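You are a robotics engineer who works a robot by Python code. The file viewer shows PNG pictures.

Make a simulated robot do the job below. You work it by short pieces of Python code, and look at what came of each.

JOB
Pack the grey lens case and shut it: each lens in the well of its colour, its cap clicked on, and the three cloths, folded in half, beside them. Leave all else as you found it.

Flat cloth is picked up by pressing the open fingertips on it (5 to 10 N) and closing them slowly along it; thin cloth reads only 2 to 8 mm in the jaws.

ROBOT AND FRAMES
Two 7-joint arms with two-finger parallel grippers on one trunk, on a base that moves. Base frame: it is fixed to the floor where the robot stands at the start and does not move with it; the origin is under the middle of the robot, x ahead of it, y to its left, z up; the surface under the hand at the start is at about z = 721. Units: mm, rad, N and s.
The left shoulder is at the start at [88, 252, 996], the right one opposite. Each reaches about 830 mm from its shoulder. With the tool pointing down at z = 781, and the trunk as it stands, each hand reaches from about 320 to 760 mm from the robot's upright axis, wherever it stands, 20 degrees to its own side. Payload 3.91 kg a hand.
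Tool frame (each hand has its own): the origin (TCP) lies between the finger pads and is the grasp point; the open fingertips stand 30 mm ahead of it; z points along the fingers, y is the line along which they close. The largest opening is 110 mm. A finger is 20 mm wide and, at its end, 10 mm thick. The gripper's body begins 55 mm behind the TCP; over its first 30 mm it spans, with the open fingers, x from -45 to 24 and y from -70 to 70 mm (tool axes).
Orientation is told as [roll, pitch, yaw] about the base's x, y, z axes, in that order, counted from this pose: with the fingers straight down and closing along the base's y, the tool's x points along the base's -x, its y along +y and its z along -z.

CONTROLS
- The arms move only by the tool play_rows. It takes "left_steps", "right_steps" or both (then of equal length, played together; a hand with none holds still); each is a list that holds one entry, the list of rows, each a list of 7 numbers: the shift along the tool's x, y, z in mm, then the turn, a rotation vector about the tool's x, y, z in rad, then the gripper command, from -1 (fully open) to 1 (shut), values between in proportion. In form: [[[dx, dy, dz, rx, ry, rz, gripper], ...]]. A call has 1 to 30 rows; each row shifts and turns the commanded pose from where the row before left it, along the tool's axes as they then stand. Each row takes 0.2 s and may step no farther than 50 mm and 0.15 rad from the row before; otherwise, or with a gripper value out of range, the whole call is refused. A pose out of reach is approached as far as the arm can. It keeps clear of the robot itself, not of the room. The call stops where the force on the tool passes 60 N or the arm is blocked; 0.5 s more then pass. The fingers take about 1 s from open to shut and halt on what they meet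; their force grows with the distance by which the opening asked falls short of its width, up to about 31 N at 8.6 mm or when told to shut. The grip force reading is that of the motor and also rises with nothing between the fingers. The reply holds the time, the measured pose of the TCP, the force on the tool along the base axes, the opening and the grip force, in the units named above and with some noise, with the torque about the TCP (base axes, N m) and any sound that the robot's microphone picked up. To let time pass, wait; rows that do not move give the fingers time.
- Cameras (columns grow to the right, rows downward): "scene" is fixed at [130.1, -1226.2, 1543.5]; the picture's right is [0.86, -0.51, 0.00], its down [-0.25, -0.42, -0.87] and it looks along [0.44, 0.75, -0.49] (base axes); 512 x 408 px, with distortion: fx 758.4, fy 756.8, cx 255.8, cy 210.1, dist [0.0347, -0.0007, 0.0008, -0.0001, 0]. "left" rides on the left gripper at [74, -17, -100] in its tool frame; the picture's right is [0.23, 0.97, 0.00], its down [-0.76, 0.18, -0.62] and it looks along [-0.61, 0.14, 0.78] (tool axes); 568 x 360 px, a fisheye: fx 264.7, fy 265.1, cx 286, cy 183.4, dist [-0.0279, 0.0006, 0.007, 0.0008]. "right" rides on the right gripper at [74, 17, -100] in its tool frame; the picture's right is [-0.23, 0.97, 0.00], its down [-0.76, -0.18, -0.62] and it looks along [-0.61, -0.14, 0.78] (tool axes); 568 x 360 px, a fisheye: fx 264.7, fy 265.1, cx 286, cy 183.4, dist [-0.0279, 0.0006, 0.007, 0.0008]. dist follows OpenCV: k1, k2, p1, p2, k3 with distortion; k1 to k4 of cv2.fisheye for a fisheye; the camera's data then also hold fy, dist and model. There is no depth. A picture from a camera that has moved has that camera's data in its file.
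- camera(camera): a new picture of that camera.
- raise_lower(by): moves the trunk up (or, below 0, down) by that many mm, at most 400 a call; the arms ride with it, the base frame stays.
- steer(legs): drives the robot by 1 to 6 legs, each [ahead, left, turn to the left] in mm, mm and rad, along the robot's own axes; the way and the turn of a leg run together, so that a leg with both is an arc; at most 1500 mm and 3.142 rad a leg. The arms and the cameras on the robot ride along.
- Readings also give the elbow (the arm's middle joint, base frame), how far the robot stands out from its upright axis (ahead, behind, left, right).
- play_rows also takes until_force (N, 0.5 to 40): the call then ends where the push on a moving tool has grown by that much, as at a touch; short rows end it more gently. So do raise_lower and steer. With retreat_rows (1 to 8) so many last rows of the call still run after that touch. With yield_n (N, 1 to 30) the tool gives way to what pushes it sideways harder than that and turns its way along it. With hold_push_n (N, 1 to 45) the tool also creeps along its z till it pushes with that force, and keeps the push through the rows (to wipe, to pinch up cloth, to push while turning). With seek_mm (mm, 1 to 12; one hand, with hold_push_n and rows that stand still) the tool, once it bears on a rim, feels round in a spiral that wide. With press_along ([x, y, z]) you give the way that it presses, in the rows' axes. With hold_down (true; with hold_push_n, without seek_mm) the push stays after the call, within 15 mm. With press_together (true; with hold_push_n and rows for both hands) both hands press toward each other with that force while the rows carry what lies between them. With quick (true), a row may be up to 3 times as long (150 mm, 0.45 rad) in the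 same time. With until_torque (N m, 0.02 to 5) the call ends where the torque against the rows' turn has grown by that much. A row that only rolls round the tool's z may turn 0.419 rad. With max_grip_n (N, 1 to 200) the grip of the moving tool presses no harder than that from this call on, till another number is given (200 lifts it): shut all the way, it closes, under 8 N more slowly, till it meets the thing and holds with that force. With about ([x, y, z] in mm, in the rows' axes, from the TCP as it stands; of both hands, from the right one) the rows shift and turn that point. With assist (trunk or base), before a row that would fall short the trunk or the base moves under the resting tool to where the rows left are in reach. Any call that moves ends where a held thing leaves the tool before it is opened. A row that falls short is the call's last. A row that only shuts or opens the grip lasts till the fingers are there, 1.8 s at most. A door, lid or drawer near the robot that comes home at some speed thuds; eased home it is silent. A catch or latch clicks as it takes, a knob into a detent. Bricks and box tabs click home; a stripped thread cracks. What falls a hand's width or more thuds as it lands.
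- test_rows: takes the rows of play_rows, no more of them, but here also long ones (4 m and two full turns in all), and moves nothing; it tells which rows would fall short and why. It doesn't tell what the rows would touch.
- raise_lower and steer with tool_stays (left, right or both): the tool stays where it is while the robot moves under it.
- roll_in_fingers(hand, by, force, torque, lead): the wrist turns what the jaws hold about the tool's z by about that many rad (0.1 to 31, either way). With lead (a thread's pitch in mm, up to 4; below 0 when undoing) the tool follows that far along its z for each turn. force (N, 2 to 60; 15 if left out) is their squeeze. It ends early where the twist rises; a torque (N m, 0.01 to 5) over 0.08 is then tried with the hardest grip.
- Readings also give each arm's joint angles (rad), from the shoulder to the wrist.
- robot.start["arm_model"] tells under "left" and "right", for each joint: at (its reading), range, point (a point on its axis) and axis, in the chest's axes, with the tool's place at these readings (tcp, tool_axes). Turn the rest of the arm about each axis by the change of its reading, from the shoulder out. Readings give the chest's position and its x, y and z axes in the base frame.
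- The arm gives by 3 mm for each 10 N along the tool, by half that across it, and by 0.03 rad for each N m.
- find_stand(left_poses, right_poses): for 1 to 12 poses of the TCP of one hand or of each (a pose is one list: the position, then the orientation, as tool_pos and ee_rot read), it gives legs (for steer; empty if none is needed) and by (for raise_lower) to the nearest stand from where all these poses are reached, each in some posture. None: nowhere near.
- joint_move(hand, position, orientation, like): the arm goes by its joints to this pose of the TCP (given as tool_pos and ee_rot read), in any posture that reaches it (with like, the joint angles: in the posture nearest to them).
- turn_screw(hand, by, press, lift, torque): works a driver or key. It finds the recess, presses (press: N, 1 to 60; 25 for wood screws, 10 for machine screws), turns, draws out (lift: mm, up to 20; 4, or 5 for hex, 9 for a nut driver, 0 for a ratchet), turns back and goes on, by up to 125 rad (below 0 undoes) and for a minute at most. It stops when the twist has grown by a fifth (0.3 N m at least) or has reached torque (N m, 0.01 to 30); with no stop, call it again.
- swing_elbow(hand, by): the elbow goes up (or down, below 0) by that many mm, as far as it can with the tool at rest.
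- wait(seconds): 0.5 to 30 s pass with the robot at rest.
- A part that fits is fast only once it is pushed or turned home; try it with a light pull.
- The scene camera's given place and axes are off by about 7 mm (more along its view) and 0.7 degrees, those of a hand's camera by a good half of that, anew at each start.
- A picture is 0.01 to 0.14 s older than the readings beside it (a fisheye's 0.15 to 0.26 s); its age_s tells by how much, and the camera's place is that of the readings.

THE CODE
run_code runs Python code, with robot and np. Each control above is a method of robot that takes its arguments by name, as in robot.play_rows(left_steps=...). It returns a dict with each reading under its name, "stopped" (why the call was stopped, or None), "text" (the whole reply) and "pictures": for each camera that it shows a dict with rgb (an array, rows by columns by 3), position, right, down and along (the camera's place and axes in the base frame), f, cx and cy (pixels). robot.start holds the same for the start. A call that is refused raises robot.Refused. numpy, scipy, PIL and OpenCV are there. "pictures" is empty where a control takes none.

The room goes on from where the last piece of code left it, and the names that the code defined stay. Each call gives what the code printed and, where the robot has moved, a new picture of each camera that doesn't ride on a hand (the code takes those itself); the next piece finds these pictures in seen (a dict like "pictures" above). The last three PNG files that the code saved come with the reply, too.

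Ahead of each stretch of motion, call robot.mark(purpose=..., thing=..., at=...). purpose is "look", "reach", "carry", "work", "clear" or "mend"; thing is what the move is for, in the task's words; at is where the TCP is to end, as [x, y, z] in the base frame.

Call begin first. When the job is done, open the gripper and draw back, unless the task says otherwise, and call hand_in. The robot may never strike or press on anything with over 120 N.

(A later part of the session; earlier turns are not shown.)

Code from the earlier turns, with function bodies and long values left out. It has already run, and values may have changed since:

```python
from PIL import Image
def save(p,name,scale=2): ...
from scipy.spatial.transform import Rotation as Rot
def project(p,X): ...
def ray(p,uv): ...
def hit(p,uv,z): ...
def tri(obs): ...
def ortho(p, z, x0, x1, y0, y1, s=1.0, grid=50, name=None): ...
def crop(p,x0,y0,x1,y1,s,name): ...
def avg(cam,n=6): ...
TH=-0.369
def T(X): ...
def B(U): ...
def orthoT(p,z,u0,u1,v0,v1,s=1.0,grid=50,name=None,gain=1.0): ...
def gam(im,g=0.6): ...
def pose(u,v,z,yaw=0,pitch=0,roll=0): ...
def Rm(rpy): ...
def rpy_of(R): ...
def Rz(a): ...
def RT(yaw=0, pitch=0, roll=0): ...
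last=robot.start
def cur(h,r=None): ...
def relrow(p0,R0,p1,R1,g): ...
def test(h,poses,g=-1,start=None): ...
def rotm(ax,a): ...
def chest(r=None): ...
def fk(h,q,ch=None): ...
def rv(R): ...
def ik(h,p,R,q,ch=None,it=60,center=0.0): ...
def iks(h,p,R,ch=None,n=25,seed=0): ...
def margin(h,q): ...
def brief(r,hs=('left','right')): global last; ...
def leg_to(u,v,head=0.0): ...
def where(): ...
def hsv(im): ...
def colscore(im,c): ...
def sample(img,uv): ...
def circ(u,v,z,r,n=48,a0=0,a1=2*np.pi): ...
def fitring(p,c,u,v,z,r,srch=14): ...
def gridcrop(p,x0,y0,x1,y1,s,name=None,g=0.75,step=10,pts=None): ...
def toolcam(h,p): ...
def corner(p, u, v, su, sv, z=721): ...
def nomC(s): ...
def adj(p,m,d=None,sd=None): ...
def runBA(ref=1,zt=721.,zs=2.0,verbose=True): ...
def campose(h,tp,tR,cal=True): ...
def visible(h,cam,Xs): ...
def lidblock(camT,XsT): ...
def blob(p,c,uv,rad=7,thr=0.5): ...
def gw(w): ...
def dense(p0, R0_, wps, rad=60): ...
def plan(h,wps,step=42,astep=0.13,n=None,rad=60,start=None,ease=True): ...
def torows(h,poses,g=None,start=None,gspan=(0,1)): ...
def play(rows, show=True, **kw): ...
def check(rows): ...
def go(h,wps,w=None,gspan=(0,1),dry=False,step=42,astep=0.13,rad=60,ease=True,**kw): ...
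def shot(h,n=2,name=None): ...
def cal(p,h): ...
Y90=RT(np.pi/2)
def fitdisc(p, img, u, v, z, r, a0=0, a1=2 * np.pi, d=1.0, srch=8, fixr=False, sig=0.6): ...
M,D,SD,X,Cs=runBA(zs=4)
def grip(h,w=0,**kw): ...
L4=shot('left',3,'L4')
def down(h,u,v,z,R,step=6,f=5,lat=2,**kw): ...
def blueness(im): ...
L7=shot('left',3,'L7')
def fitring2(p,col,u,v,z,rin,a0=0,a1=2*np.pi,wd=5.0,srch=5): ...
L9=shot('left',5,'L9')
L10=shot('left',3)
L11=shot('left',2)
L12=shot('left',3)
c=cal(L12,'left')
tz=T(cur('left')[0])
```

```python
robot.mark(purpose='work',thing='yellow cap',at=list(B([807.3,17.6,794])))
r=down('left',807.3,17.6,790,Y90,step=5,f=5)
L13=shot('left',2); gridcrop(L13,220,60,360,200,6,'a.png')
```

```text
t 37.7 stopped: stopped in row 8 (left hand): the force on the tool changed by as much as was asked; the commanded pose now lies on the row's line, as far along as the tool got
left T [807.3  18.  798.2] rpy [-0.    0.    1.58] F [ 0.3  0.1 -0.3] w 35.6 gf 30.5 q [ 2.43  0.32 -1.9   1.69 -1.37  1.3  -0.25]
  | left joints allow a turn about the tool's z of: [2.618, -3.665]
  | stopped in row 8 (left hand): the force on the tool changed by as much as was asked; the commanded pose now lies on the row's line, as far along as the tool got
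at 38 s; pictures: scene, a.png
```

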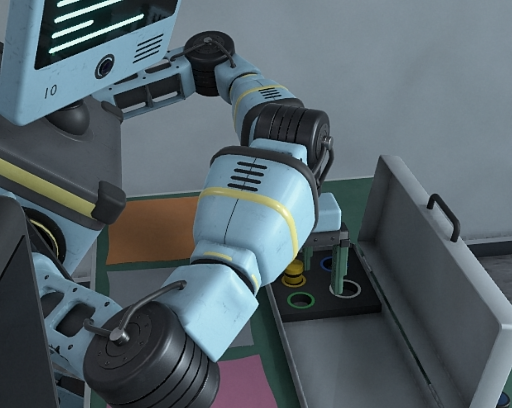

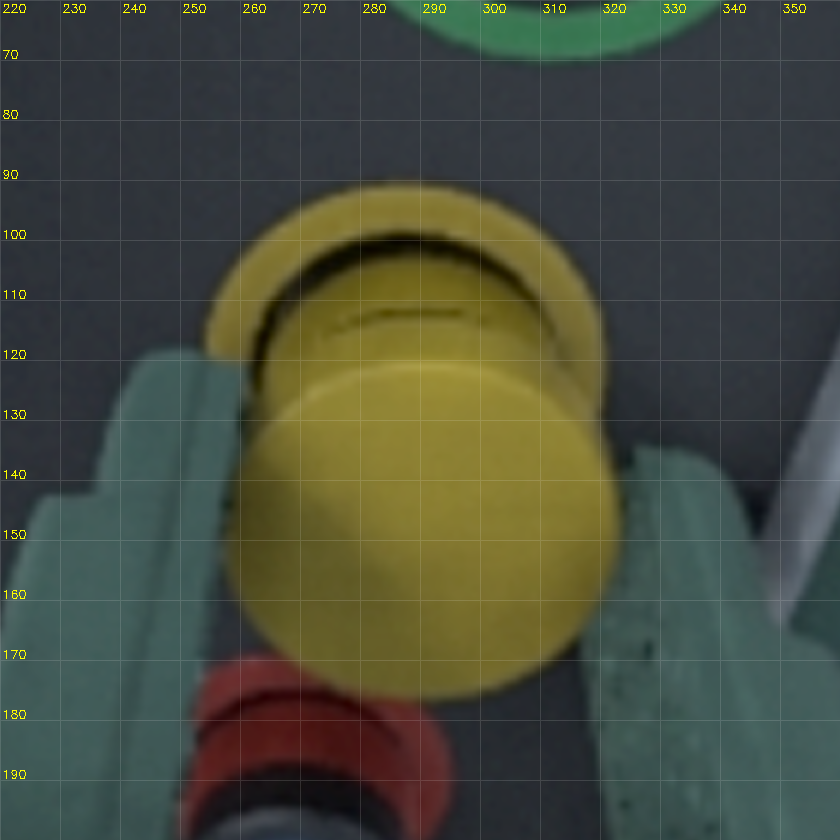

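```python
r=play({'left':[[0,0,0,0,0,0,1]]*6},hold_push_n=20)
L14=shot('left',2); gridcrop(L14,220,60,360,200,6,'a.png')
```

```text
t 39.0 stopped: None
left T [807.4  17.8 793.5] rpy [-0.01  0.    1.58] F [-2.3  3.8 20.1] w 35.6 gf 30.7 q [ 2.42  0.31 -1.9   1.69 -1.39  1.29 -0.25]
  | left joints allow a turn about the tool's z of: [2.618, -3.665]
  | heard: snap
at 39 s; pictures: scene, a.png
```

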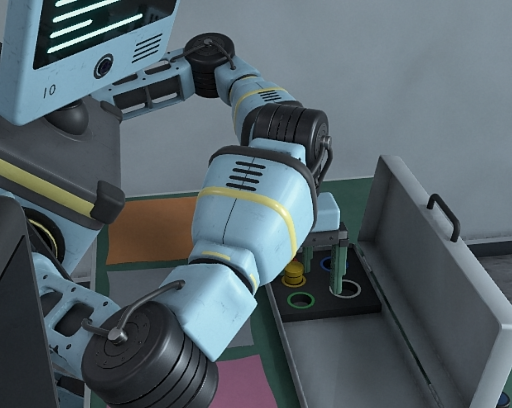

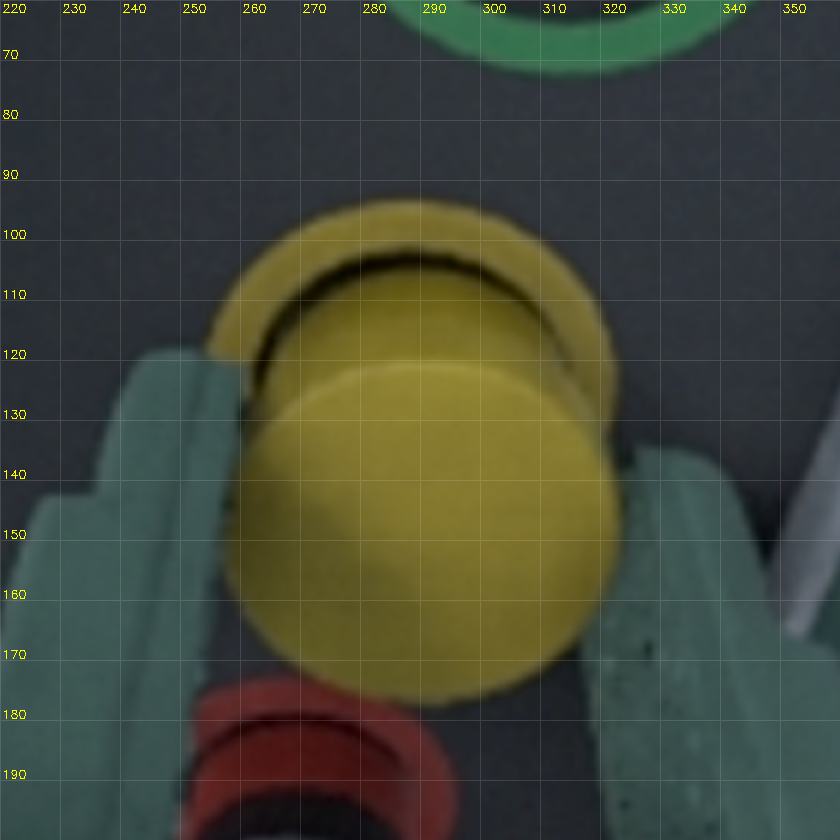

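```python
r=play({'left':[[0,0,-5,0,0,0,1],[0,0,-4,0,0,0,1],[0,0,-2,0,0,0,1]]})
L15=shot('left',2)
a=[gridcrop(p,240,75,340,185,4,step=10) for p in (L13,L14,L15)]; Image.fromarray(np.hstack(a)).save('a.png')
```

```text
t 40.0 stopped: None
left T [807.7  17.9 794.3] rpy [-0.    0.    1.58] F [ 0.1  0.1 -0.6] w 35.6 gf 30.7 q [ 2.42  0.32 -1.9   1.69 -1.38  1.3  -0.25]
  | left joints allow a turn about the tool's z of: [2.618, -3.665]
at 40 s; pictures: scene, a.png
```

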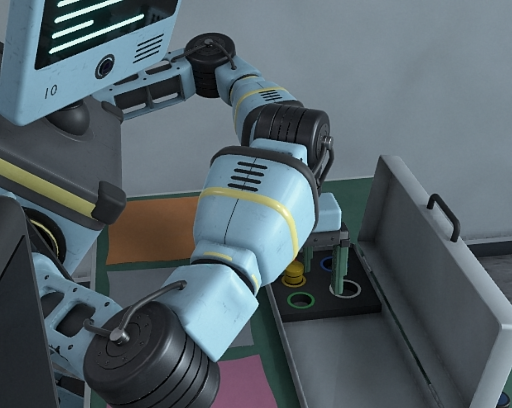

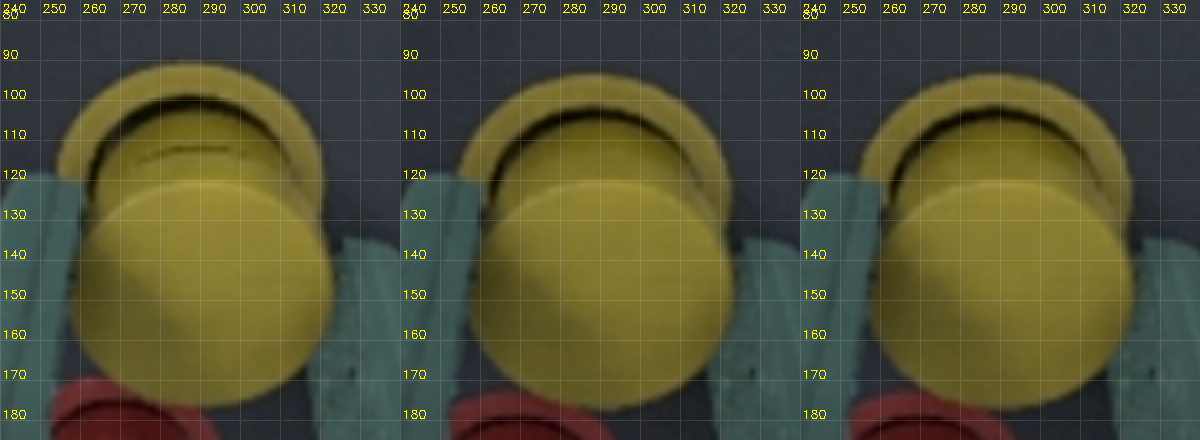

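```python
robot.mark(purpose='clear',thing='yellow cap',at=list(B([830,250,900])))
play({'left':[[0,0,0.5,0,0,0,gw(56)]]})
S=Cs['S0']
def hitplane(p,uv,P0,n):
    o=T(p['position']); d=T(ray(p,uv)); return o+d*((np.array(P0)-o)@n)/(d@n)
for ang in (12,15):
    a=np.radians(ang); es=np.array([np.sin(a),0,np.cos(a)]); ed=np.array([np.cos(a),0,-np.sin(a)])
    f=[hitplane(S,uv,[990,0,934],es) for uv in ((429.3,207.7),(453.3,240.5))]; print('feet',f)
    print('bar',[hitplane(S,uv,f[0],ed) for uv in ((435,196.5),(446,209),(456.5,222))])
    print('outer corner',hitplane(S,(399.5,156),[990,0,934],es))
print('hinge', [hitplane(S,uv,[0,0,747],np.array([0,0,1.])) for uv in ((366,262),(435,395),(390,305))])
vy=np.array([0,1.,0]); c=cal(L9,'left')
print('L9 lid left face',[hitplane(c,np.array(uv)/2.2,[0,106,0],vy) for uv in ((830,230),(836,305),(1215,418),(1222,296))])
print('S lid left inner',[hitplane(S,uv,[0,104,0],vy) for uv in ((357.3,240),(380,155.5),(374,240),(353,243.5))])
print('S lid right',[hitplane(S,uv,[0,-402,0],vy) for uv in ((501,330),(469,407),(495,407),(511,369))])
gridcrop(L9,340,60,568,220,5,'a.png')
```

```text
t 40.5 stopped: None
left T [807.8  16.9 794.5] rpy [-0.    0.    1.58] F [ 0.1  0.  -0.1] w 55.6 gf 0.1 q [ 2.42  0.31 -1.9   1.69 -1.38  1.3  -0.25]
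  | left joints allow a turn about the tool's z of: [2.618, -3.665]
feet [array([1012.23,  -89.42,  929.27]), array([1011.37, -191.48,  929.46])]
bar [array([1017.18,  -94.91,  952.53]), array([1017.59, -139.58,  954.45]), array([1017.68, -180.6 ,  954.91])]
outer corner [1031.03  112.26  925.28]
feet [array([1013.36,  -86.88,  927.74]), array([1012.45, -189.29,  927.98])]
bar [array([1019.27,  -90.26,  949.81]), array([1019.76, -134.97,  951.63]), array([1019.88, -176.15,  952.08])]
outer corner [1033.19  117.88  922.43]
hinge [array([955.6 ,  36.97, 747.  ]), array([ 953.18, -319.54,  747.  ]), array([957.57, -98.77, 747.  ])]
L9 lid left face [array([985.66, 106.  , 744.33]), array([947.7 , 106.  , 749.11]), array([984.7 , 106.  , 936.61]), array([1019.08,  106.  ,  926.36])]
S lid left inner [array([957.73, 104.  , 754.21]), array([990.25, 104.  , 933.87]), array([991.67, 104.  , 750.39]), array([949.48, 104.  , 747.07])]
S lid right [array([ 988.5 , -402.  ,  928.41]), array([ 962.95, -402.  ,  801.13]), array([1000.65, -402.  ,  794.96]), array([1012.94, -402.  ,  860.24])]
at 41 s; pictures: scene, a.png
```

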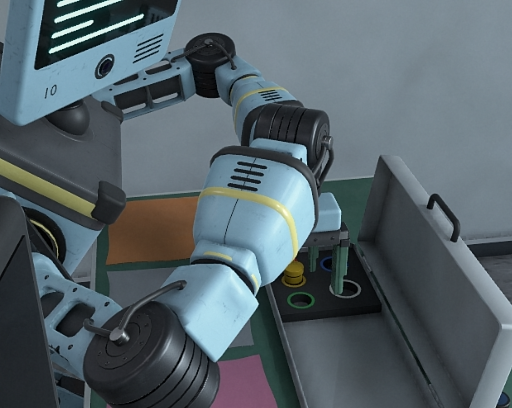

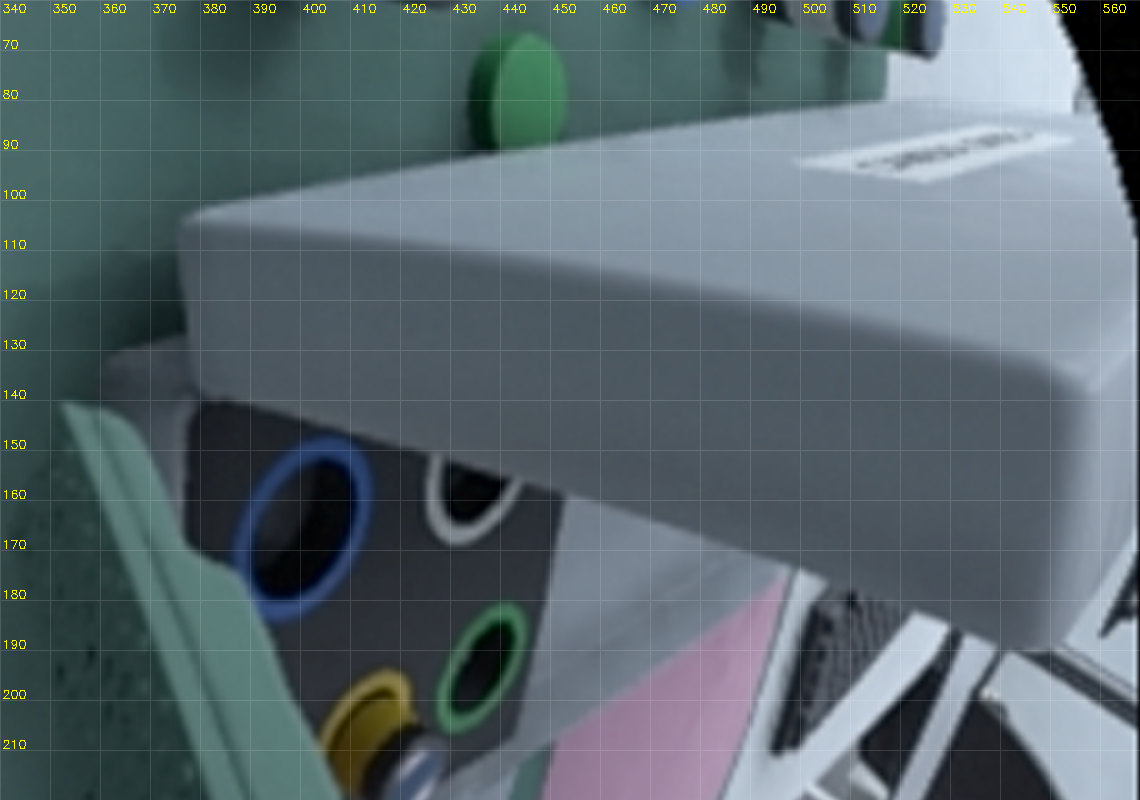

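```python
def RH(pitch_deg,yaw=np.pi/2):
    return Rot.from_rotvec(B([0,-np.radians(pitch_deg),0])).as_matrix()@RT(yaw)
def barpos(hg,ang,v):
    a=np.radians(ang); return np.array([hg[0]-215*np.cos(a)+20*np.sin(a),v,hg[1]+215*np.sin(a)+20*np.cos(a)])
def lidpitch(ang): return float(np.interp(ang,[0,50,101],[42,24,20]))
def lidpose(hg,ang,v,back=18):
    R=RH(lidpitch(ang)); return barpos(hg,ang,v)-back*T(R[:,2]),R
HG=(952,748); print(barpos(HG,101,-148),T(RH(20)[:,2]))
q=np.array(last['right_joint angles'])
for ang in (101,85,70,55,40,25,10,0):
    U,R=lidpose(HG,ang,-155); q,e,a,pts=ik('right',B(U),R,q,None,60,0.2); print(ang,U,q,round(e,1),round(margin('right',q),2),T(pts[3]))
def go2(wl,wr,w_l=None,w_r=None,step=42,astep=0.13,rad=60,dry=False,gspan=(0,1),**kw):
    W={'left':[(B(a),b) for a,b in wl],'right':[(B(a),b) for a,b in wr]}
    n=max(len(plan(h,W[h],step,astep,rad=rad)) for h in W)
    rows={h:torows(h,plan(h,W[h],step,astep,n=n,rad=rad),None if w is None else gw(w),gspan=gspan) for h,w in (('left',w_l),('right',w_r))}
    t=check(rows)
    if dry or 'would fall short: row' in t: print(n,t); return None
    return play(rows,**kw)
U,R=lidpose(HG,101,-155,18+45)
go2([([808,17,840],Y90),([850,270,880],Y90)],[([900,-200,1040],RH(14)),(U,R)],70,36,dry=True)
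```

```text
[1012.66 -148.    955.23] [ 0.34  0.   -0.94]
101 [1006.5  -155.    972.15] [ 2.39  0.25 -1.41  0.99  1.38 -1.58 -0.85] 0.0 0.42 [ 706.12 -335.94 1066.38]
85 [ 946.66 -155.    980.7 ] [ 2.42  0.41 -1.43  1.37  1.43 -1.62 -0.63] 0.0 0.39 [ 691.69 -386.63 1073.8 ]
70 [ 890.39 -155.    973.51] [ 2.44  0.51 -1.45  1.66  1.45 -1.63 -0.44] 0.0 0.38 [ 677.82 -420.08 1075.39]
55 [ 837.86 -155.    952.08] [ 2.43  0.59 -1.46  1.91  1.44 -1.63 -0.27] 0.0 0.38 [ 667.18 -443.3  1070.01]
40 [ 791.82 -155.    917.47] [ 2.4   0.65 -1.5   2.16  1.33 -1.61 -0.07] 0.0 0.35 [ 660.61 -459.27 1056.73]
25 [ 755.79 -155.    872.09] [ 2.34  0.66 -1.59  2.36  1.12 -1.61  0.12] 0.0 0.15 [ 661.3  -463.53 1037.07]
10 [ 732.56 -155.    819.14] [ 2.23  0.64 -1.73  2.48  0.83 -1.65  0.28] 0.0 0.03 [ 668.06 -456.98 1003.76]
0 [ 724.96 -155.    781.38] [ 2.09  0.62 -1.79  2.49  0.6  -1.71  0.31] 1.3 0.02 [ 668.37 -452.5   961.02]
9 every row is in reach
at 41 s; pictures: scene
```

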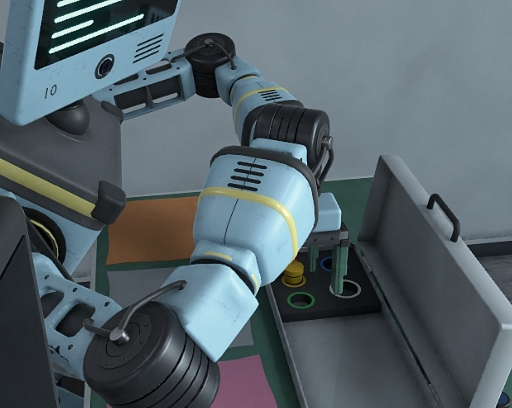

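```python
def lidpitch(ang): return float(np.interp(ang,[0,50,101],[27,16,16]))
U,R=lidpose(HG,101,-155,18+40)
robot.mark(purpose='reach',thing='handle of the lens case',at=list(B(lidpose(HG,101,-155)[0])))
go2([([808,17,845],Y90),([870,270,880],Y90)],[([900,-200,1040],RH(12)),(U,R)],70,36,step=38)
R3=shot('right',3); S3=avg('scene',4); c=cal(R3,'right'); save(R3,'a.png'); gridcrop(S3,380,100,500,270,6,'b.png')
```

```text
t 42.9 stopped: None
left T [870.8 271.2 878.4] rpy [0.01 0.   1.57] F [ 0.1 -0.2 -0.3] w 70.5 gf 0.1 q [ 2.55  0.83 -1.89  1.57 -1.33  1.52 -0.87]
right T [ 996.7 -154.7 1010. ] rpy [-0.27  0.    1.57] F [-0.3  0.3  0.1] w 35.9 gf 0.1 q [ 2.51  0.2  -1.54  0.85  1.58 -1.63 -0.92]
  | left joints allow a turn about the tool's z of: [2.094, -4.014]
  | right joints allow a turn about the tool's z of: [3.84, -2.094]
at 43 s; pictures: scene, a.png, b.png
```

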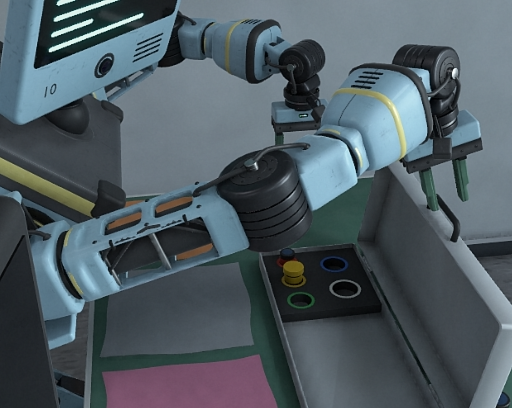

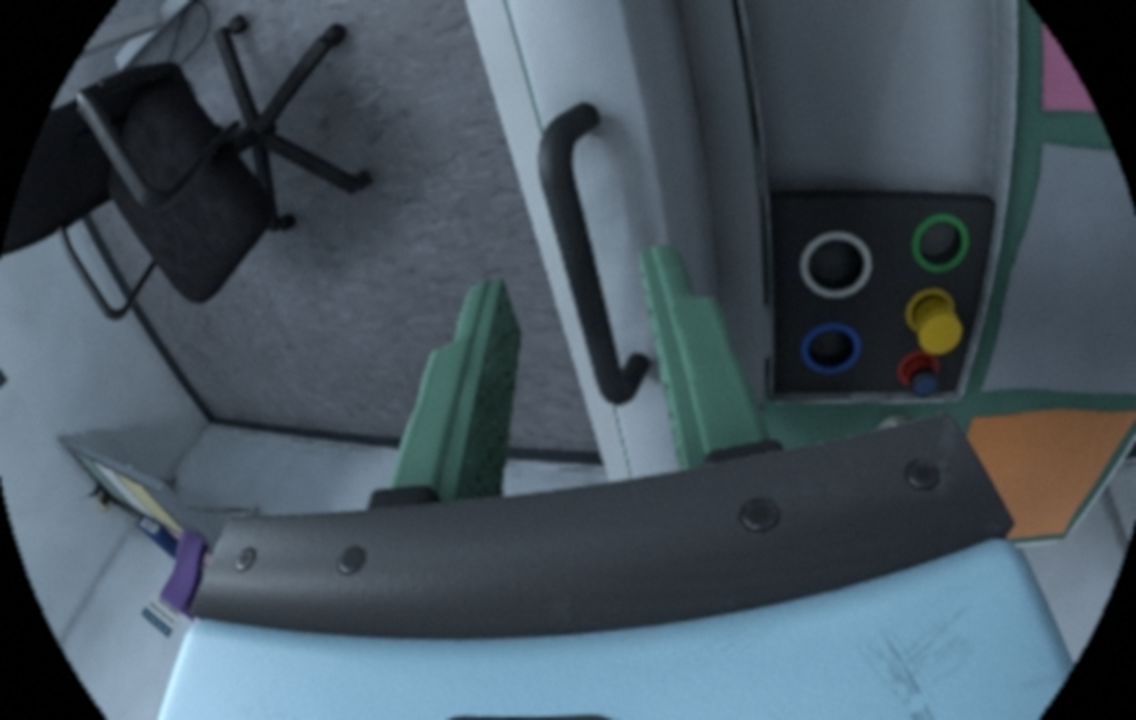

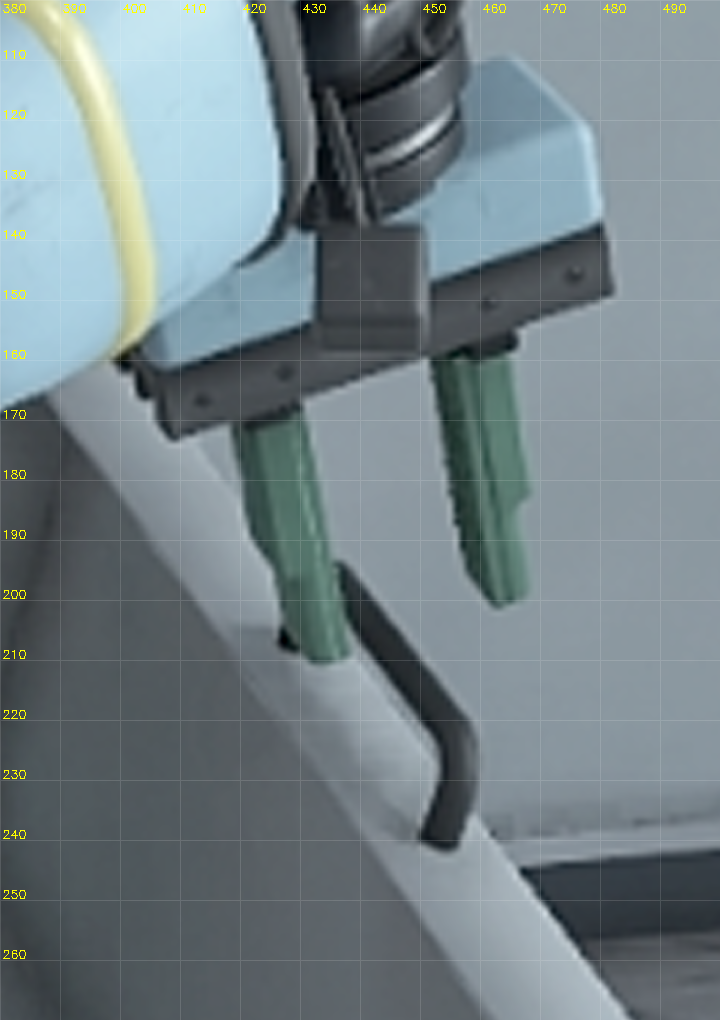

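```python
tp,tR=cur('right'); tw=np.array([[10,18,30],[10,-18,30]]); Xw=tw@tR.T+tp
print(T(Xw),project(S,Xw),'seen (437.7,209.5),(462.5,201)')
S_=dict(S); duv=np.array([[437.7,209.5],[462.5,201]]).mean(0)-project(S,Xw).mean(0); S_['cx']=S['cx']+duv[0]; S_['cy']=S['cy']+duv[1]; print(duv)
for a,b in (((453.3,240.5),(293,58.5)),((429.3,207.7),(319.5,181)),((456.5,222),(276.5,78)),((435,196.5),(309,196))):
    Xx,e=tri([(S_,a),(c,b)]); print(T(Xx),e)
for col,r_ in (('white',22.7),('blue',20.5),('green',18.7)):
    w=T(X['w_'+col]); print(col,w,fitring2(c,col,w[0],w[1],741,r_,srch=9)[0])
```

```text
[[ 987.5  -164.73  976.25]
 [1022.15 -164.69  985.99]] [[434.92 206.39]
 [457.69 198.69]] seen (437.7,209.5),(462.5,201)
[3.8  2.71]
[1004.96 -191.05  934.73] [array([0., 0.]), array([ 0.1, -0. ])]
[1004.88  -90.06  935.45] [array([-0.,  0.]), array([-0., -0.])]
[1007.3  -188.34  965.25] [array([0., 0.]), array([ 0.1, -0. ])]
[1008.6   -96.28  959.29] [array([-0.6, -0.1]), array([-1.1, -0.5])]
white [896.49 -28.94 740.93] [893.23 -20.33  23.07]
blue [896.7   50.87 740.93] [892.75  60.61  20.91]
green [811.11 -48.53 740.93] [807.64 -41.    18.99]
at 43 s; pictures: none, as the robot has not moved
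```

```python
HG=(948,754); U,R=lidpose(HG,101,-146); print(U,barpos(HG,101,-146))
go('right',[(U,R)],w=30,step=14,until_force=6)
r=grip('right',0,max_grip_n=15)
R4=shot('right',2); S4=avg('scene',2); gridcrop(R4,200,20,380,240,4,'a.png'); gridcrop(S4,400,160,500,270,6,'b.png')
```

```text
[1003.7  -146.    978.54] [1008.66 -146.    961.23]
t 44.6 stopped: None
right T [1003.9 -146.   979.1] rpy [-0.28  0.    1.57] F [-0.1  0.3 -0.3] w 30.0 gf 0.2 q [ 2.46  0.19 -1.54  0.87  1.54 -1.58 -0.89]
  | right joints allow a turn about the tool's z of: [3.84, -2.094]
t 46.0 stopped: None
right T [1002.7 -146.2  978.3] rpy [-0.28  0.    1.57] F [-4.4 -0.1 -0.4] w 9.7 gf 13.4 q [ 2.46  0.19 -1.54  0.87  1.54 -1.58 -0.89]
  | right joints allow a turn about the tool's z of: [3.84, -2.094]
at 46 s; pictures: scene, a.png, b.png
```

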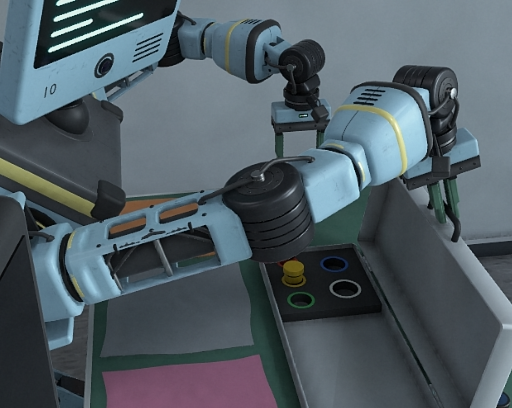

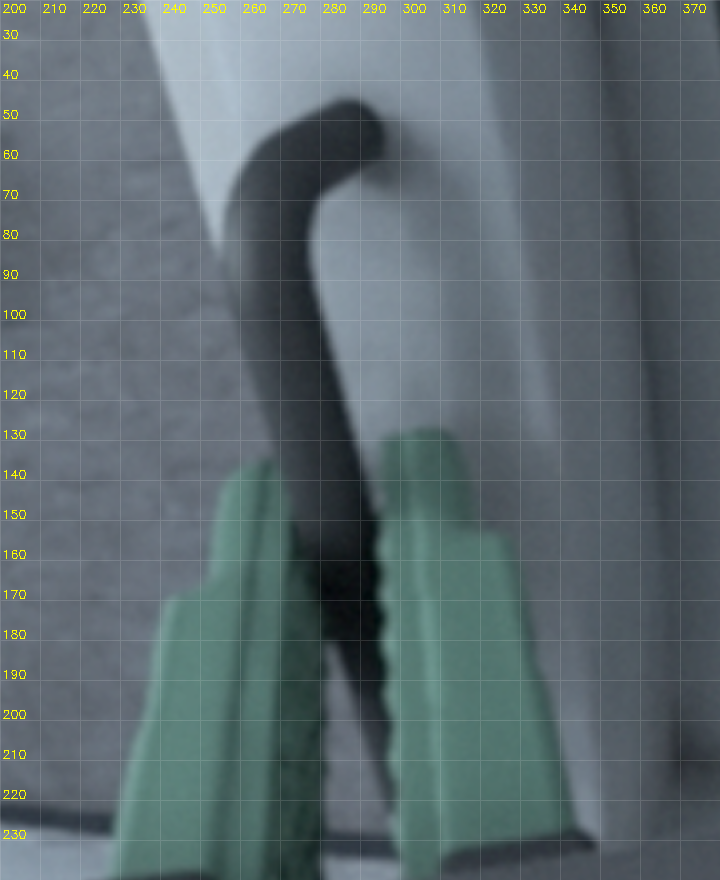

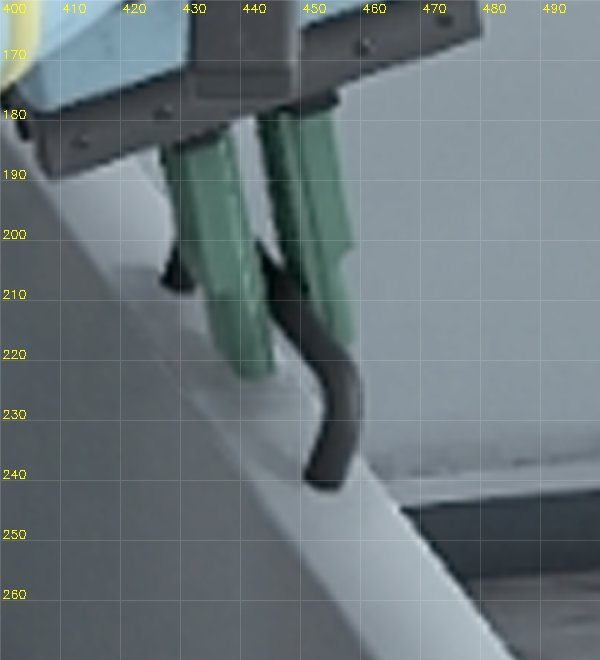

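```python
def arc(h,hg,a0,a1,v,dstep=6,off=np.zeros(3),**kw):
    n=int(np.ceil(abs(a1-a0)/dstep)); poses=[]
    for a in np.linspace(a0,a1,n+1)[1:]:
        U,R=lidpose(hg,a,v); poses.append((B(U),R))
    U0,R0_=lidpose(hg,a0,v)
    rows={h:torows(h,poses,start=(B(U0+off),R0_))}; t=check(rows)
    if 'would fall short: row' in t: print(t); return None
    r=play(rows,**kw)
    F=T(r[h+'_contact_force']); p,R=cur(h); b=T(p+18*R[:,2]); d=np.array([b[0]-hg[0],b[2]-hg[1]]); L=np.linalg.norm(d); d/=L
    print('radius',round(L,1),'ang',round(np.degrees(np.arctan2(d[1],-d[0]))-5.3,1),'Fradial',round(F[0]*d[0]+F[2]*d[1],1),'Ftan(open+)',round(F[0]*d[1]-F[2]*d[0],1))
    return r
robot.mark(purpose='work',thing='lid of the lens case',at=list(B(lidpose(HG,0,-146)[0])))
HG=(946.5,753.7)
r=arc('right',HG,101,50,-146,off=np.array([1.5,0,0.3]))
```

```text
t 48.2 stopped: None
right T [ 818.4 -147.5  947.8] rpy [-0.29  0.    1.57] F [-0.7 -2.1 -0.3] w 9.7 gf 16.0 q [ 2.49  0.57 -1.53  1.88  1.59 -1.61 -0.26]
  | right joints allow a turn about the tool's z of: [3.142, -2.618]
radius 215.4 ang 49.9 Fradial 0.1 Ftan(open+) -0.7
at 48 s; pictures: scene
```

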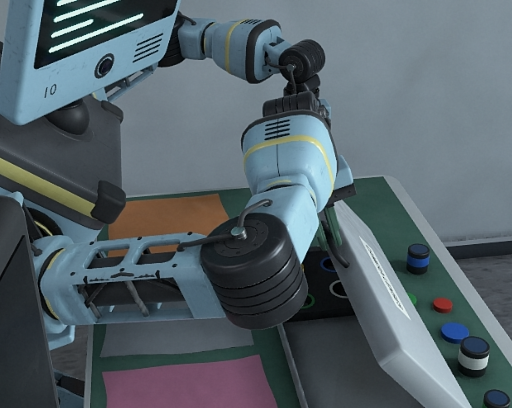

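```python
r=arc('right',HG,50,7,-146)
R5=shot('right',2); save(R5,'a.png')
```

```text
t 50.4 stopped: None
right T [ 727.9 -147.3  814.4] rpy [-0.44  0.01  1.57] F [ 0.1 -3.6 -1.2] w 9.7 gf 15.7 q [ 2.32  0.62 -1.72  2.38  1.14 -1.54  0.21]
  | right joints allow a turn about the tool's z of: [2.967, -3.491]
radius 215.5 ang 6.6 Fradial -0.4 Ftan(open+) -1.2
at 50 s; pictures: scene, a.png
```

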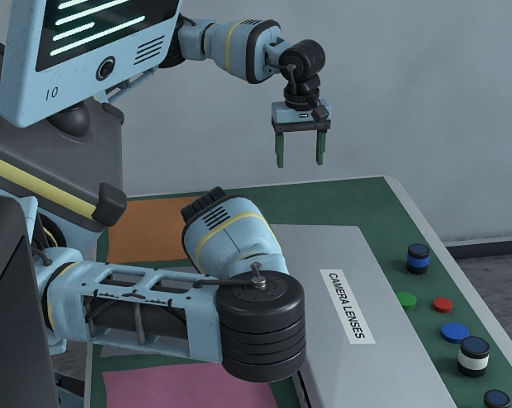

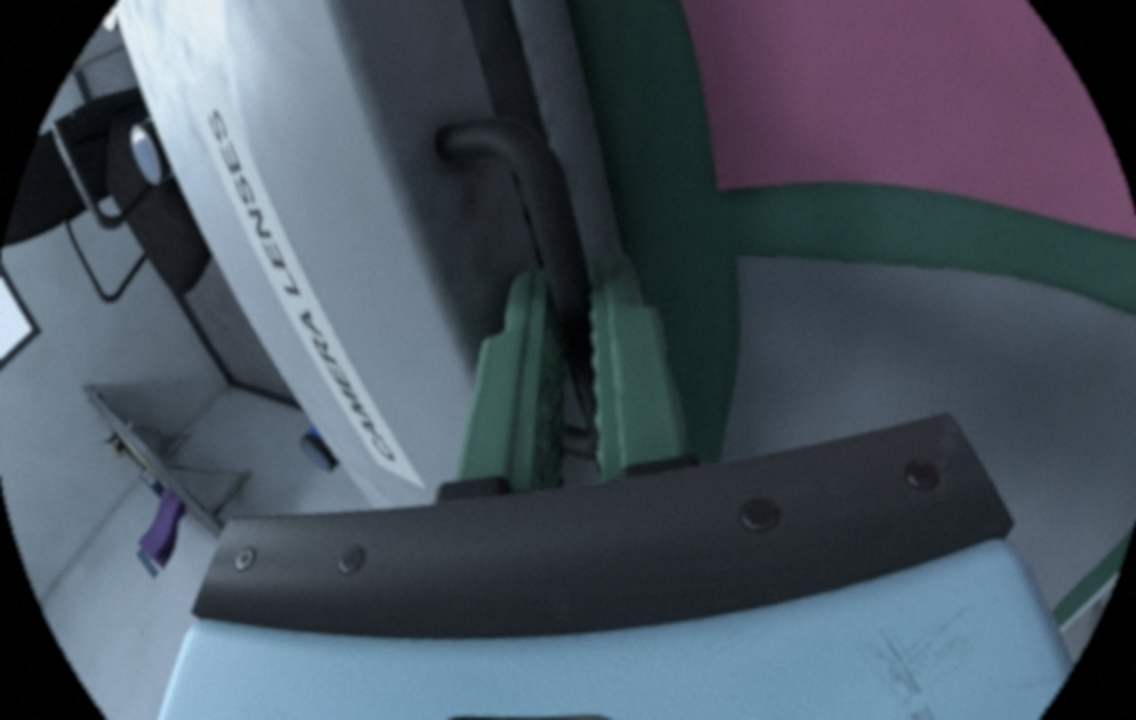

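```python
r=arc('right',HG,7,-3,-147,dstep=1.25,off=np.array([0,1,0]),until_force=2.5)
R6=shot('right',2); gridcrop(R6,180,0,400,250,4,'a.png')
```

```text
t 51.6 stopped: stopped in row 4 (right hand): the force on the tool changed by as much as was asked; the commanded pose now lies on the row's line, as far along as the tool got
right T [ 726.1 -147.3  805.6] rpy [-0.45  0.01  1.58] F [-2.   0.7 -1.5] w 9.7 gf 15.6 q [ 2.3   0.62 -1.76  2.38  1.09 -1.52  0.22]
  | right joints allow a turn about the tool's z of: [2.967, -3.491]
  | stopped in row 4 (right hand): the force on the tool changed by as much as was asked; the commanded pose now lies on the row's line, as far along as the tool got
radius 215.5 ang 4.2 Fradial 1.7 Ftan(open+) -1.8
at 52 s; pictures: scene, a.png
```

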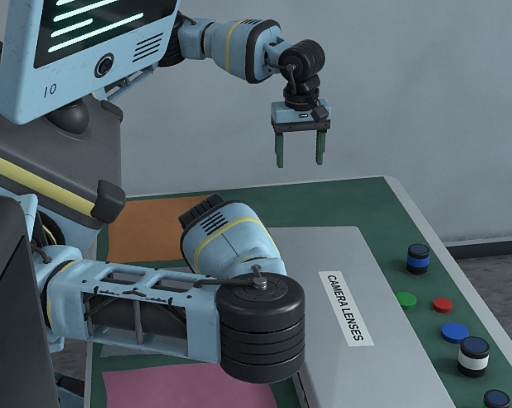

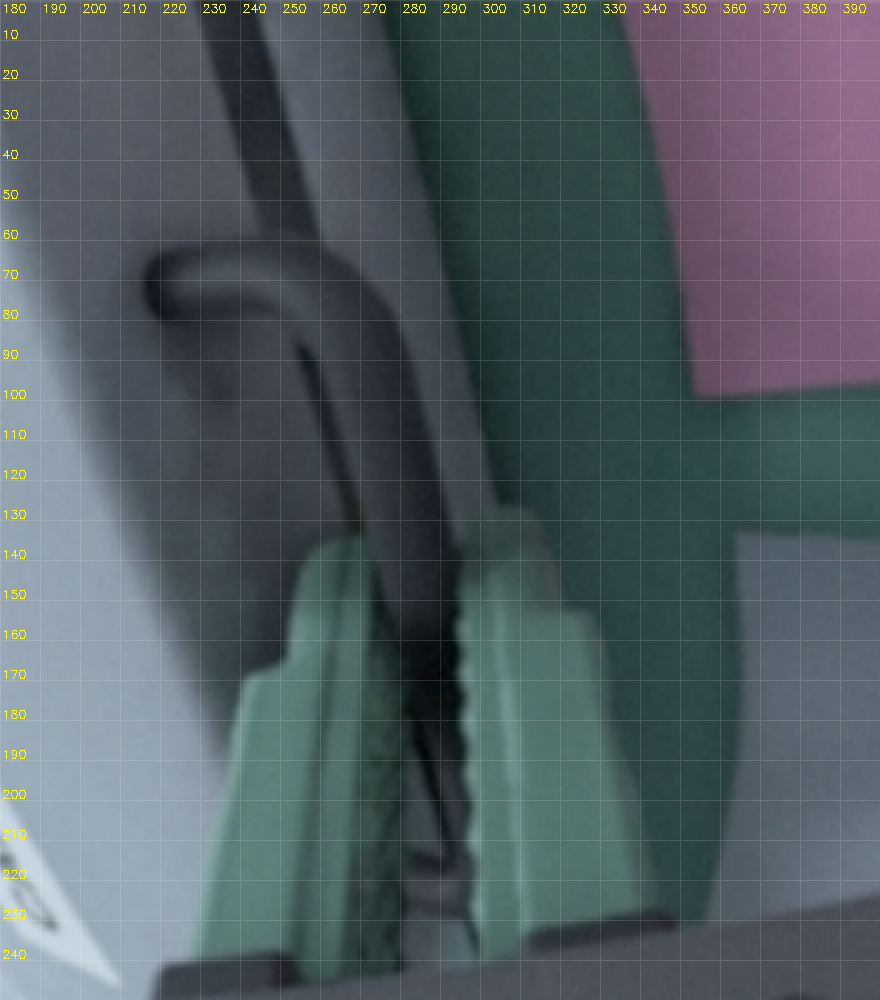

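```python
HG=(946.0,753.7)
r=arc('right',HG,4.2,-3,-147,dstep=1.0,off=np.array([0.7,0,0]),until_force=4)
R6=shot('right',2); gridcrop(R6,180,0,400,250,4,'a.png')
```

```text
t 53.6 stopped: stopped in row 7 (right hand): the force on the tool changed by as much as was asked; the commanded pose now lies on the row's line, as far along as the tool got
right T [ 723.6 -147.3  787.5] rpy [-0.47  0.    1.57] F [-1.   0.7 -0.1] w 9.7 gf 16.2 q [ 2.25  0.61 -1.79  2.39  1.   -1.52  0.26]
  | right joints allow a turn about the tool's z of: [3.142, -3.665]
  | stopped in row 7 (right hand): the force on the tool changed by as much as was asked; the commanded pose now lies on the row's line, as far along as the tool got
radius 214.9 ang -0.5 Fradial 1.0 Ftan(open+) -0.2
at 54 s; pictures: scene, a.png
```

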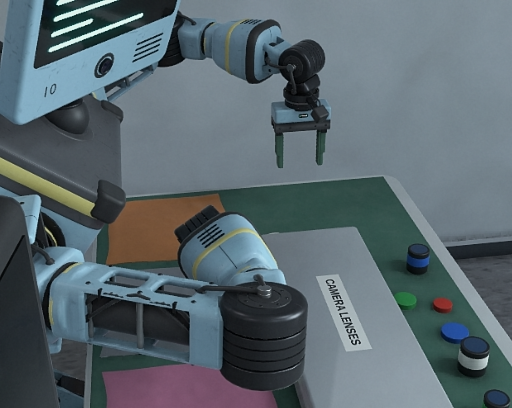

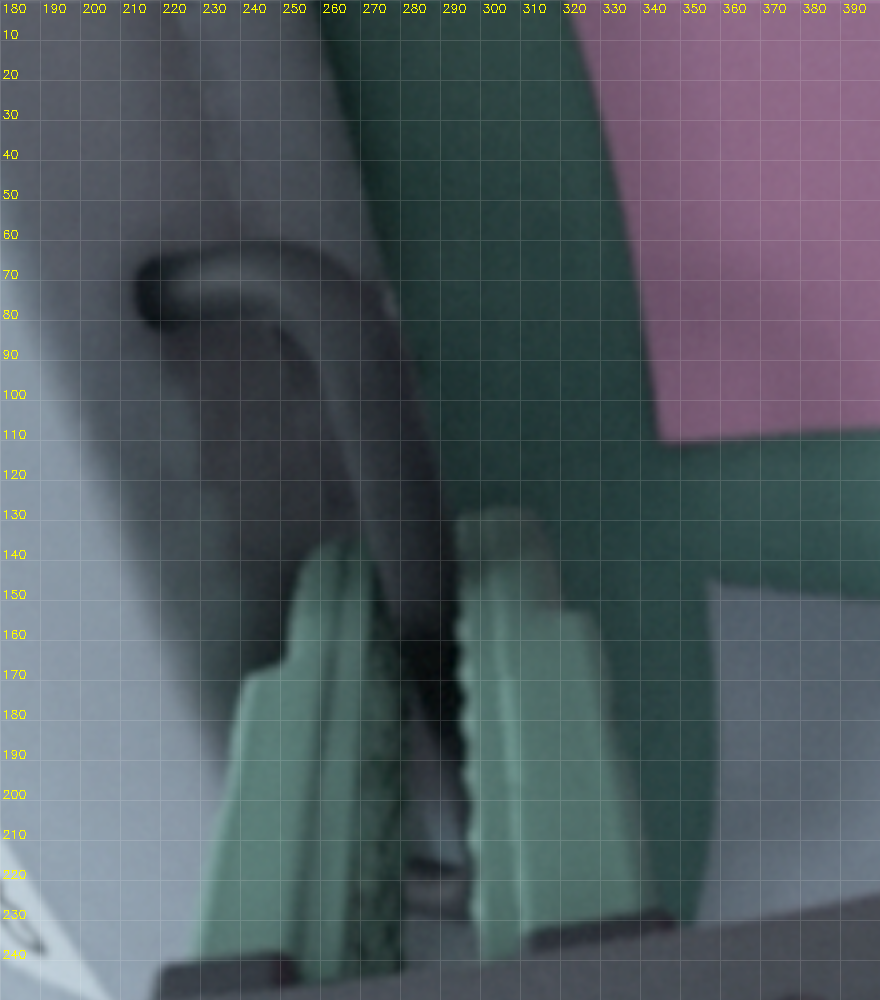

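```python
SHUT=cur('right'); S5=avg('scene',6); Sc=dict(Cs['S0']); Sc['rgb']=S5['rgb']
c9=cal(L9,'left')
IT={}
for nm,a,b in (('blueL',(418,249.5),(939,96)),('redC',(442,302.5),(998,88)),('greenC',(405,298),(980,172)),('blueC',(454.5,329.5),(1049,103)),('whiteL',(474.5,345.5),(1132,125)),('greenL',(498,398.5),(1156,139))):
    Xx,e=tri([(Sc,a),(c9,np.array(b)/2.2)]); IT[nm]=T(Xx); print(nm,T(Xx),e,T(hit(Sc,a,729 if nm[-1]=='C' else T(Xx)[2])))
gridcrop(S5,380,230,512,408,5,'a.png')
def chest_at(u,v,hd):
    c0,C0=np.array([71.1,0,1008.3]),np.array([[0.81,0,-0.5865],[0,1,0],[0.5865,0,0.81]]).T
    Q=Rz(TH+hd); return B([u,v,0])+Q@c0,Q@C0
tg=[(1052,45,782),(1056,-68,750),(997,-45,750),(1048,-143,750),(1040,-238,785),(1033,-350,780),(1033,-350,860),(920,170,750),(920,240,750),(1020,170,750),(1020,240,780)]
for hd in (-0.35,-0.45,-0.55):
  for u0 in (310,):
    for v0 in (-160,-210,-260):
        ch=chest_at(u0,v0,hd); out=[]
        for U in tg:
            q,e,a,pts=ik('left',B(U),Y90,[2.3,0.4,-1.9,1.2,-1.4,1.3,0],ch,50); out.append((round(e),round(q[3],1),round(q[1],1)))
        print(hd,u0,v0,' '.join(f'{a}/{b}/{c_}' for a,b,c_ in out))
```

```text
blueL [1054.41   40.24  760.96] [array([-1.4,  0.2]), array([ 0.7, -2.1])] [1057.25   40.54  760.96]
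redC [1059.6   -77.82  722.91] [array([-1.5,  0.3]), array([ 0.6, -1.5])] [1058.81  -85.01  729.  ]
greenC [1000.32  -53.59  723.42] [array([-1.1,  0.1]), array([ 0.4, -1.1])] [999.25 -60.93 729.  ]
blueC [1051.72 -154.75  724.15] [array([-1.2,  0.3]), array([ 0.5, -1. ])] [1051.11 -160.02  729.  ]
whiteL [1043.61 -244.83  765.34] [array([-0.5,  0.2]), array([ 0.2, -0.3])] [1044.45 -244.65  765.34]
greenL [1032.17 -351.9   757.24] [array([-1.3,  0.4]), array([ 0.4, -0.7])] [1034.32 -351.52  757.24]
-0.35 310 -160 0/1.1/0.9 0/1.0/0.6 0/1.4/0.8 0/0.9/0.4 0/0.6/0.2 44/0.5/-0.1 45/0.5/-0.1 0/1.7/1.4 0/1.6/1.5 0/1.2/1.1 0/1.1/1.2
-0.35 310 -210 0/1.1/0.9 0/1.1/0.7 0/1.4/0.9 0/1.0/0.6 0/0.8/0.3 18/0.5/0.0 20/0.5/0.0 0/1.7/1.5 0/1.5/1.6 0/1.1/1.2 0/1.0/1.2
-0.35 310 -260 0/1.1/1.0 0/1.1/0.8 0/1.4/1.0 0/1.1/0.7 0/1.0/0.5 0/0.6/0.1 0/0.6/0.1 0/1.6/1.6 0/1.4/1.6 0/1.0/1.2 0/0.8/1.2
-0.45 310 -160 0/1.2/1.1 0/1.1/0.8 0/1.5/1.0 0/1.1/0.6 0/0.9/0.4 20/0.5/0.1 20/0.5/0.1 0/1.8/1.6 0/1.7/1.7 0/1.3/1.3 0/1.2/1.4
-0.45 310 -210 0/1.2/1.1 0/1.2/0.9 0/1.5/1.1 0/1.2/0.8 0/1.0/0.6 0/0.6/0.2 0/0.6/0.2 0/1.7/1.7 0/1.5/1.8 0/1.2/1.4 0/1.1/1.4
-0.45 310 -260 0/1.2/1.2 0/1.2/1.0 0/1.5/1.2 0/1.2/0.9 0/1.2/0.7 0/0.9/0.4 0/0.9/0.4 0/1.6/1.7 0/1.4/1.8 0/1.1/1.4 0/0.9/1.4
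-0.55 310 -160 0/1.3/1.2 0/1.3/1.0 0/1.6/1.2 0/1.2/0.8 0/1.1/0.6 0/0.6/0.2 0/0.6/0.2 0/1.8/1.8 0/1.7/1.9 0/1.4/1.5 0/1.2/1.6
-0.55 310 -210 0/1.3/1.3 0/1.3/1.1 0/1.6/1.3 0/1.3/1.0 0/1.2/0.7 0/0.9/0.4 0/0.9/0.4 0/1.7/1.9 0/1.6/1.9 0/1.3/1.6 0/1.1/1.6
-0.55 310 -260 0/1.3/1.4 0/1.3/1.2 0/1.6/1.4 0/1.3/1.1 0/1.3/0.9 0/1.1/0.6 0/1.1/0.6 0/1.6/1.9 0/1.4/1.9 0/1.1/1.6 0/0.9/1.6
at 54 s; pictures: a.png
```

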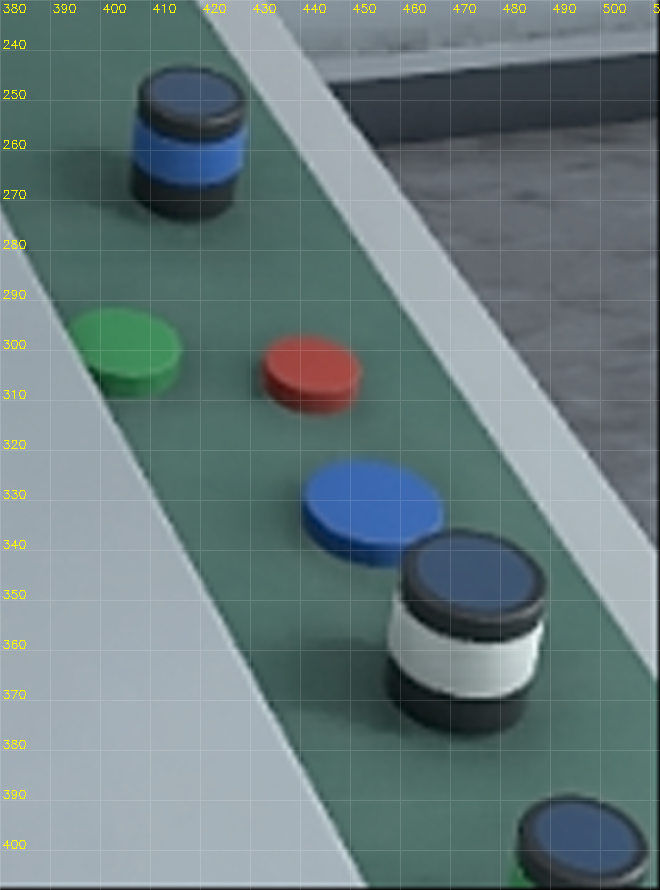

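```python
p,R=cur('right'); U=T(p-70*R[:,2])
robot.mark(purpose='clear',thing='handle of the lens case',at=list(B(U)))
grip('right',20)
go('right',[(U,R)],step=25)
robot.mark(purpose='reach',thing='lenses and caps behind the case',at=list(B([958,-190,878])))
r=brief(robot.steer(legs=[leg_to(308,-255,-0.39)])); where(); STANDNO=2
L16=shot('left',3); save(L16,'a.png'); c=cal(L16,'left'); orthoT(c,729,900,1130,-400,150,2.3,50,'b.png',1.4)
```

```text
t 54.1 stopped: None
right T [ 723.7 -147.4  787.5] rpy [-0.47  0.01  1.57] F [-0.   0.3  0. ] w 19.7 gf 0.1 q [ 2.25  0.61 -1.79  2.39  1.   -1.52  0.26]
  | right joints allow a turn about the tool's z of: [3.142, -3.665]
t 55.5 stopped: None
right T [ 690.7 -146.7  850.5] rpy [-0.48 -0.01  1.57] F [-0.1 -0.  -0.1] w 19.7 gf 0.2 q [ 2.36  0.61 -1.65  2.5   1.21 -1.62  0.32]
  | right joints allow a turn about the tool's z of: [2.793, -3.491]
t 58.2 stopped: None
left T [ 957.5 -204.2  878.2] rpy [0.   0.   1.17] F [ 0.1  0.1 -0.3] w 70.5 gf 0.0 q [ 2.55  0.83 -1.89  1.57 -1.33  1.52 -0.87]
right T [ 629.  -519.7  850. ] rpy [-0.48 -0.    1.17] F [-0.   0.1 -0.4] w 19.7 gf 0.1 q [ 2.36  0.61 -1.65  2.51  1.21 -1.62  0.32]
robot T [ 311.55 -257.24] head -0.401 chest [ 376.39 -285.46 1011.4 ] out [630.0, 320.0, 550.0, 480.0]
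at 58 s; pictures: scene, a.png, b.png
```

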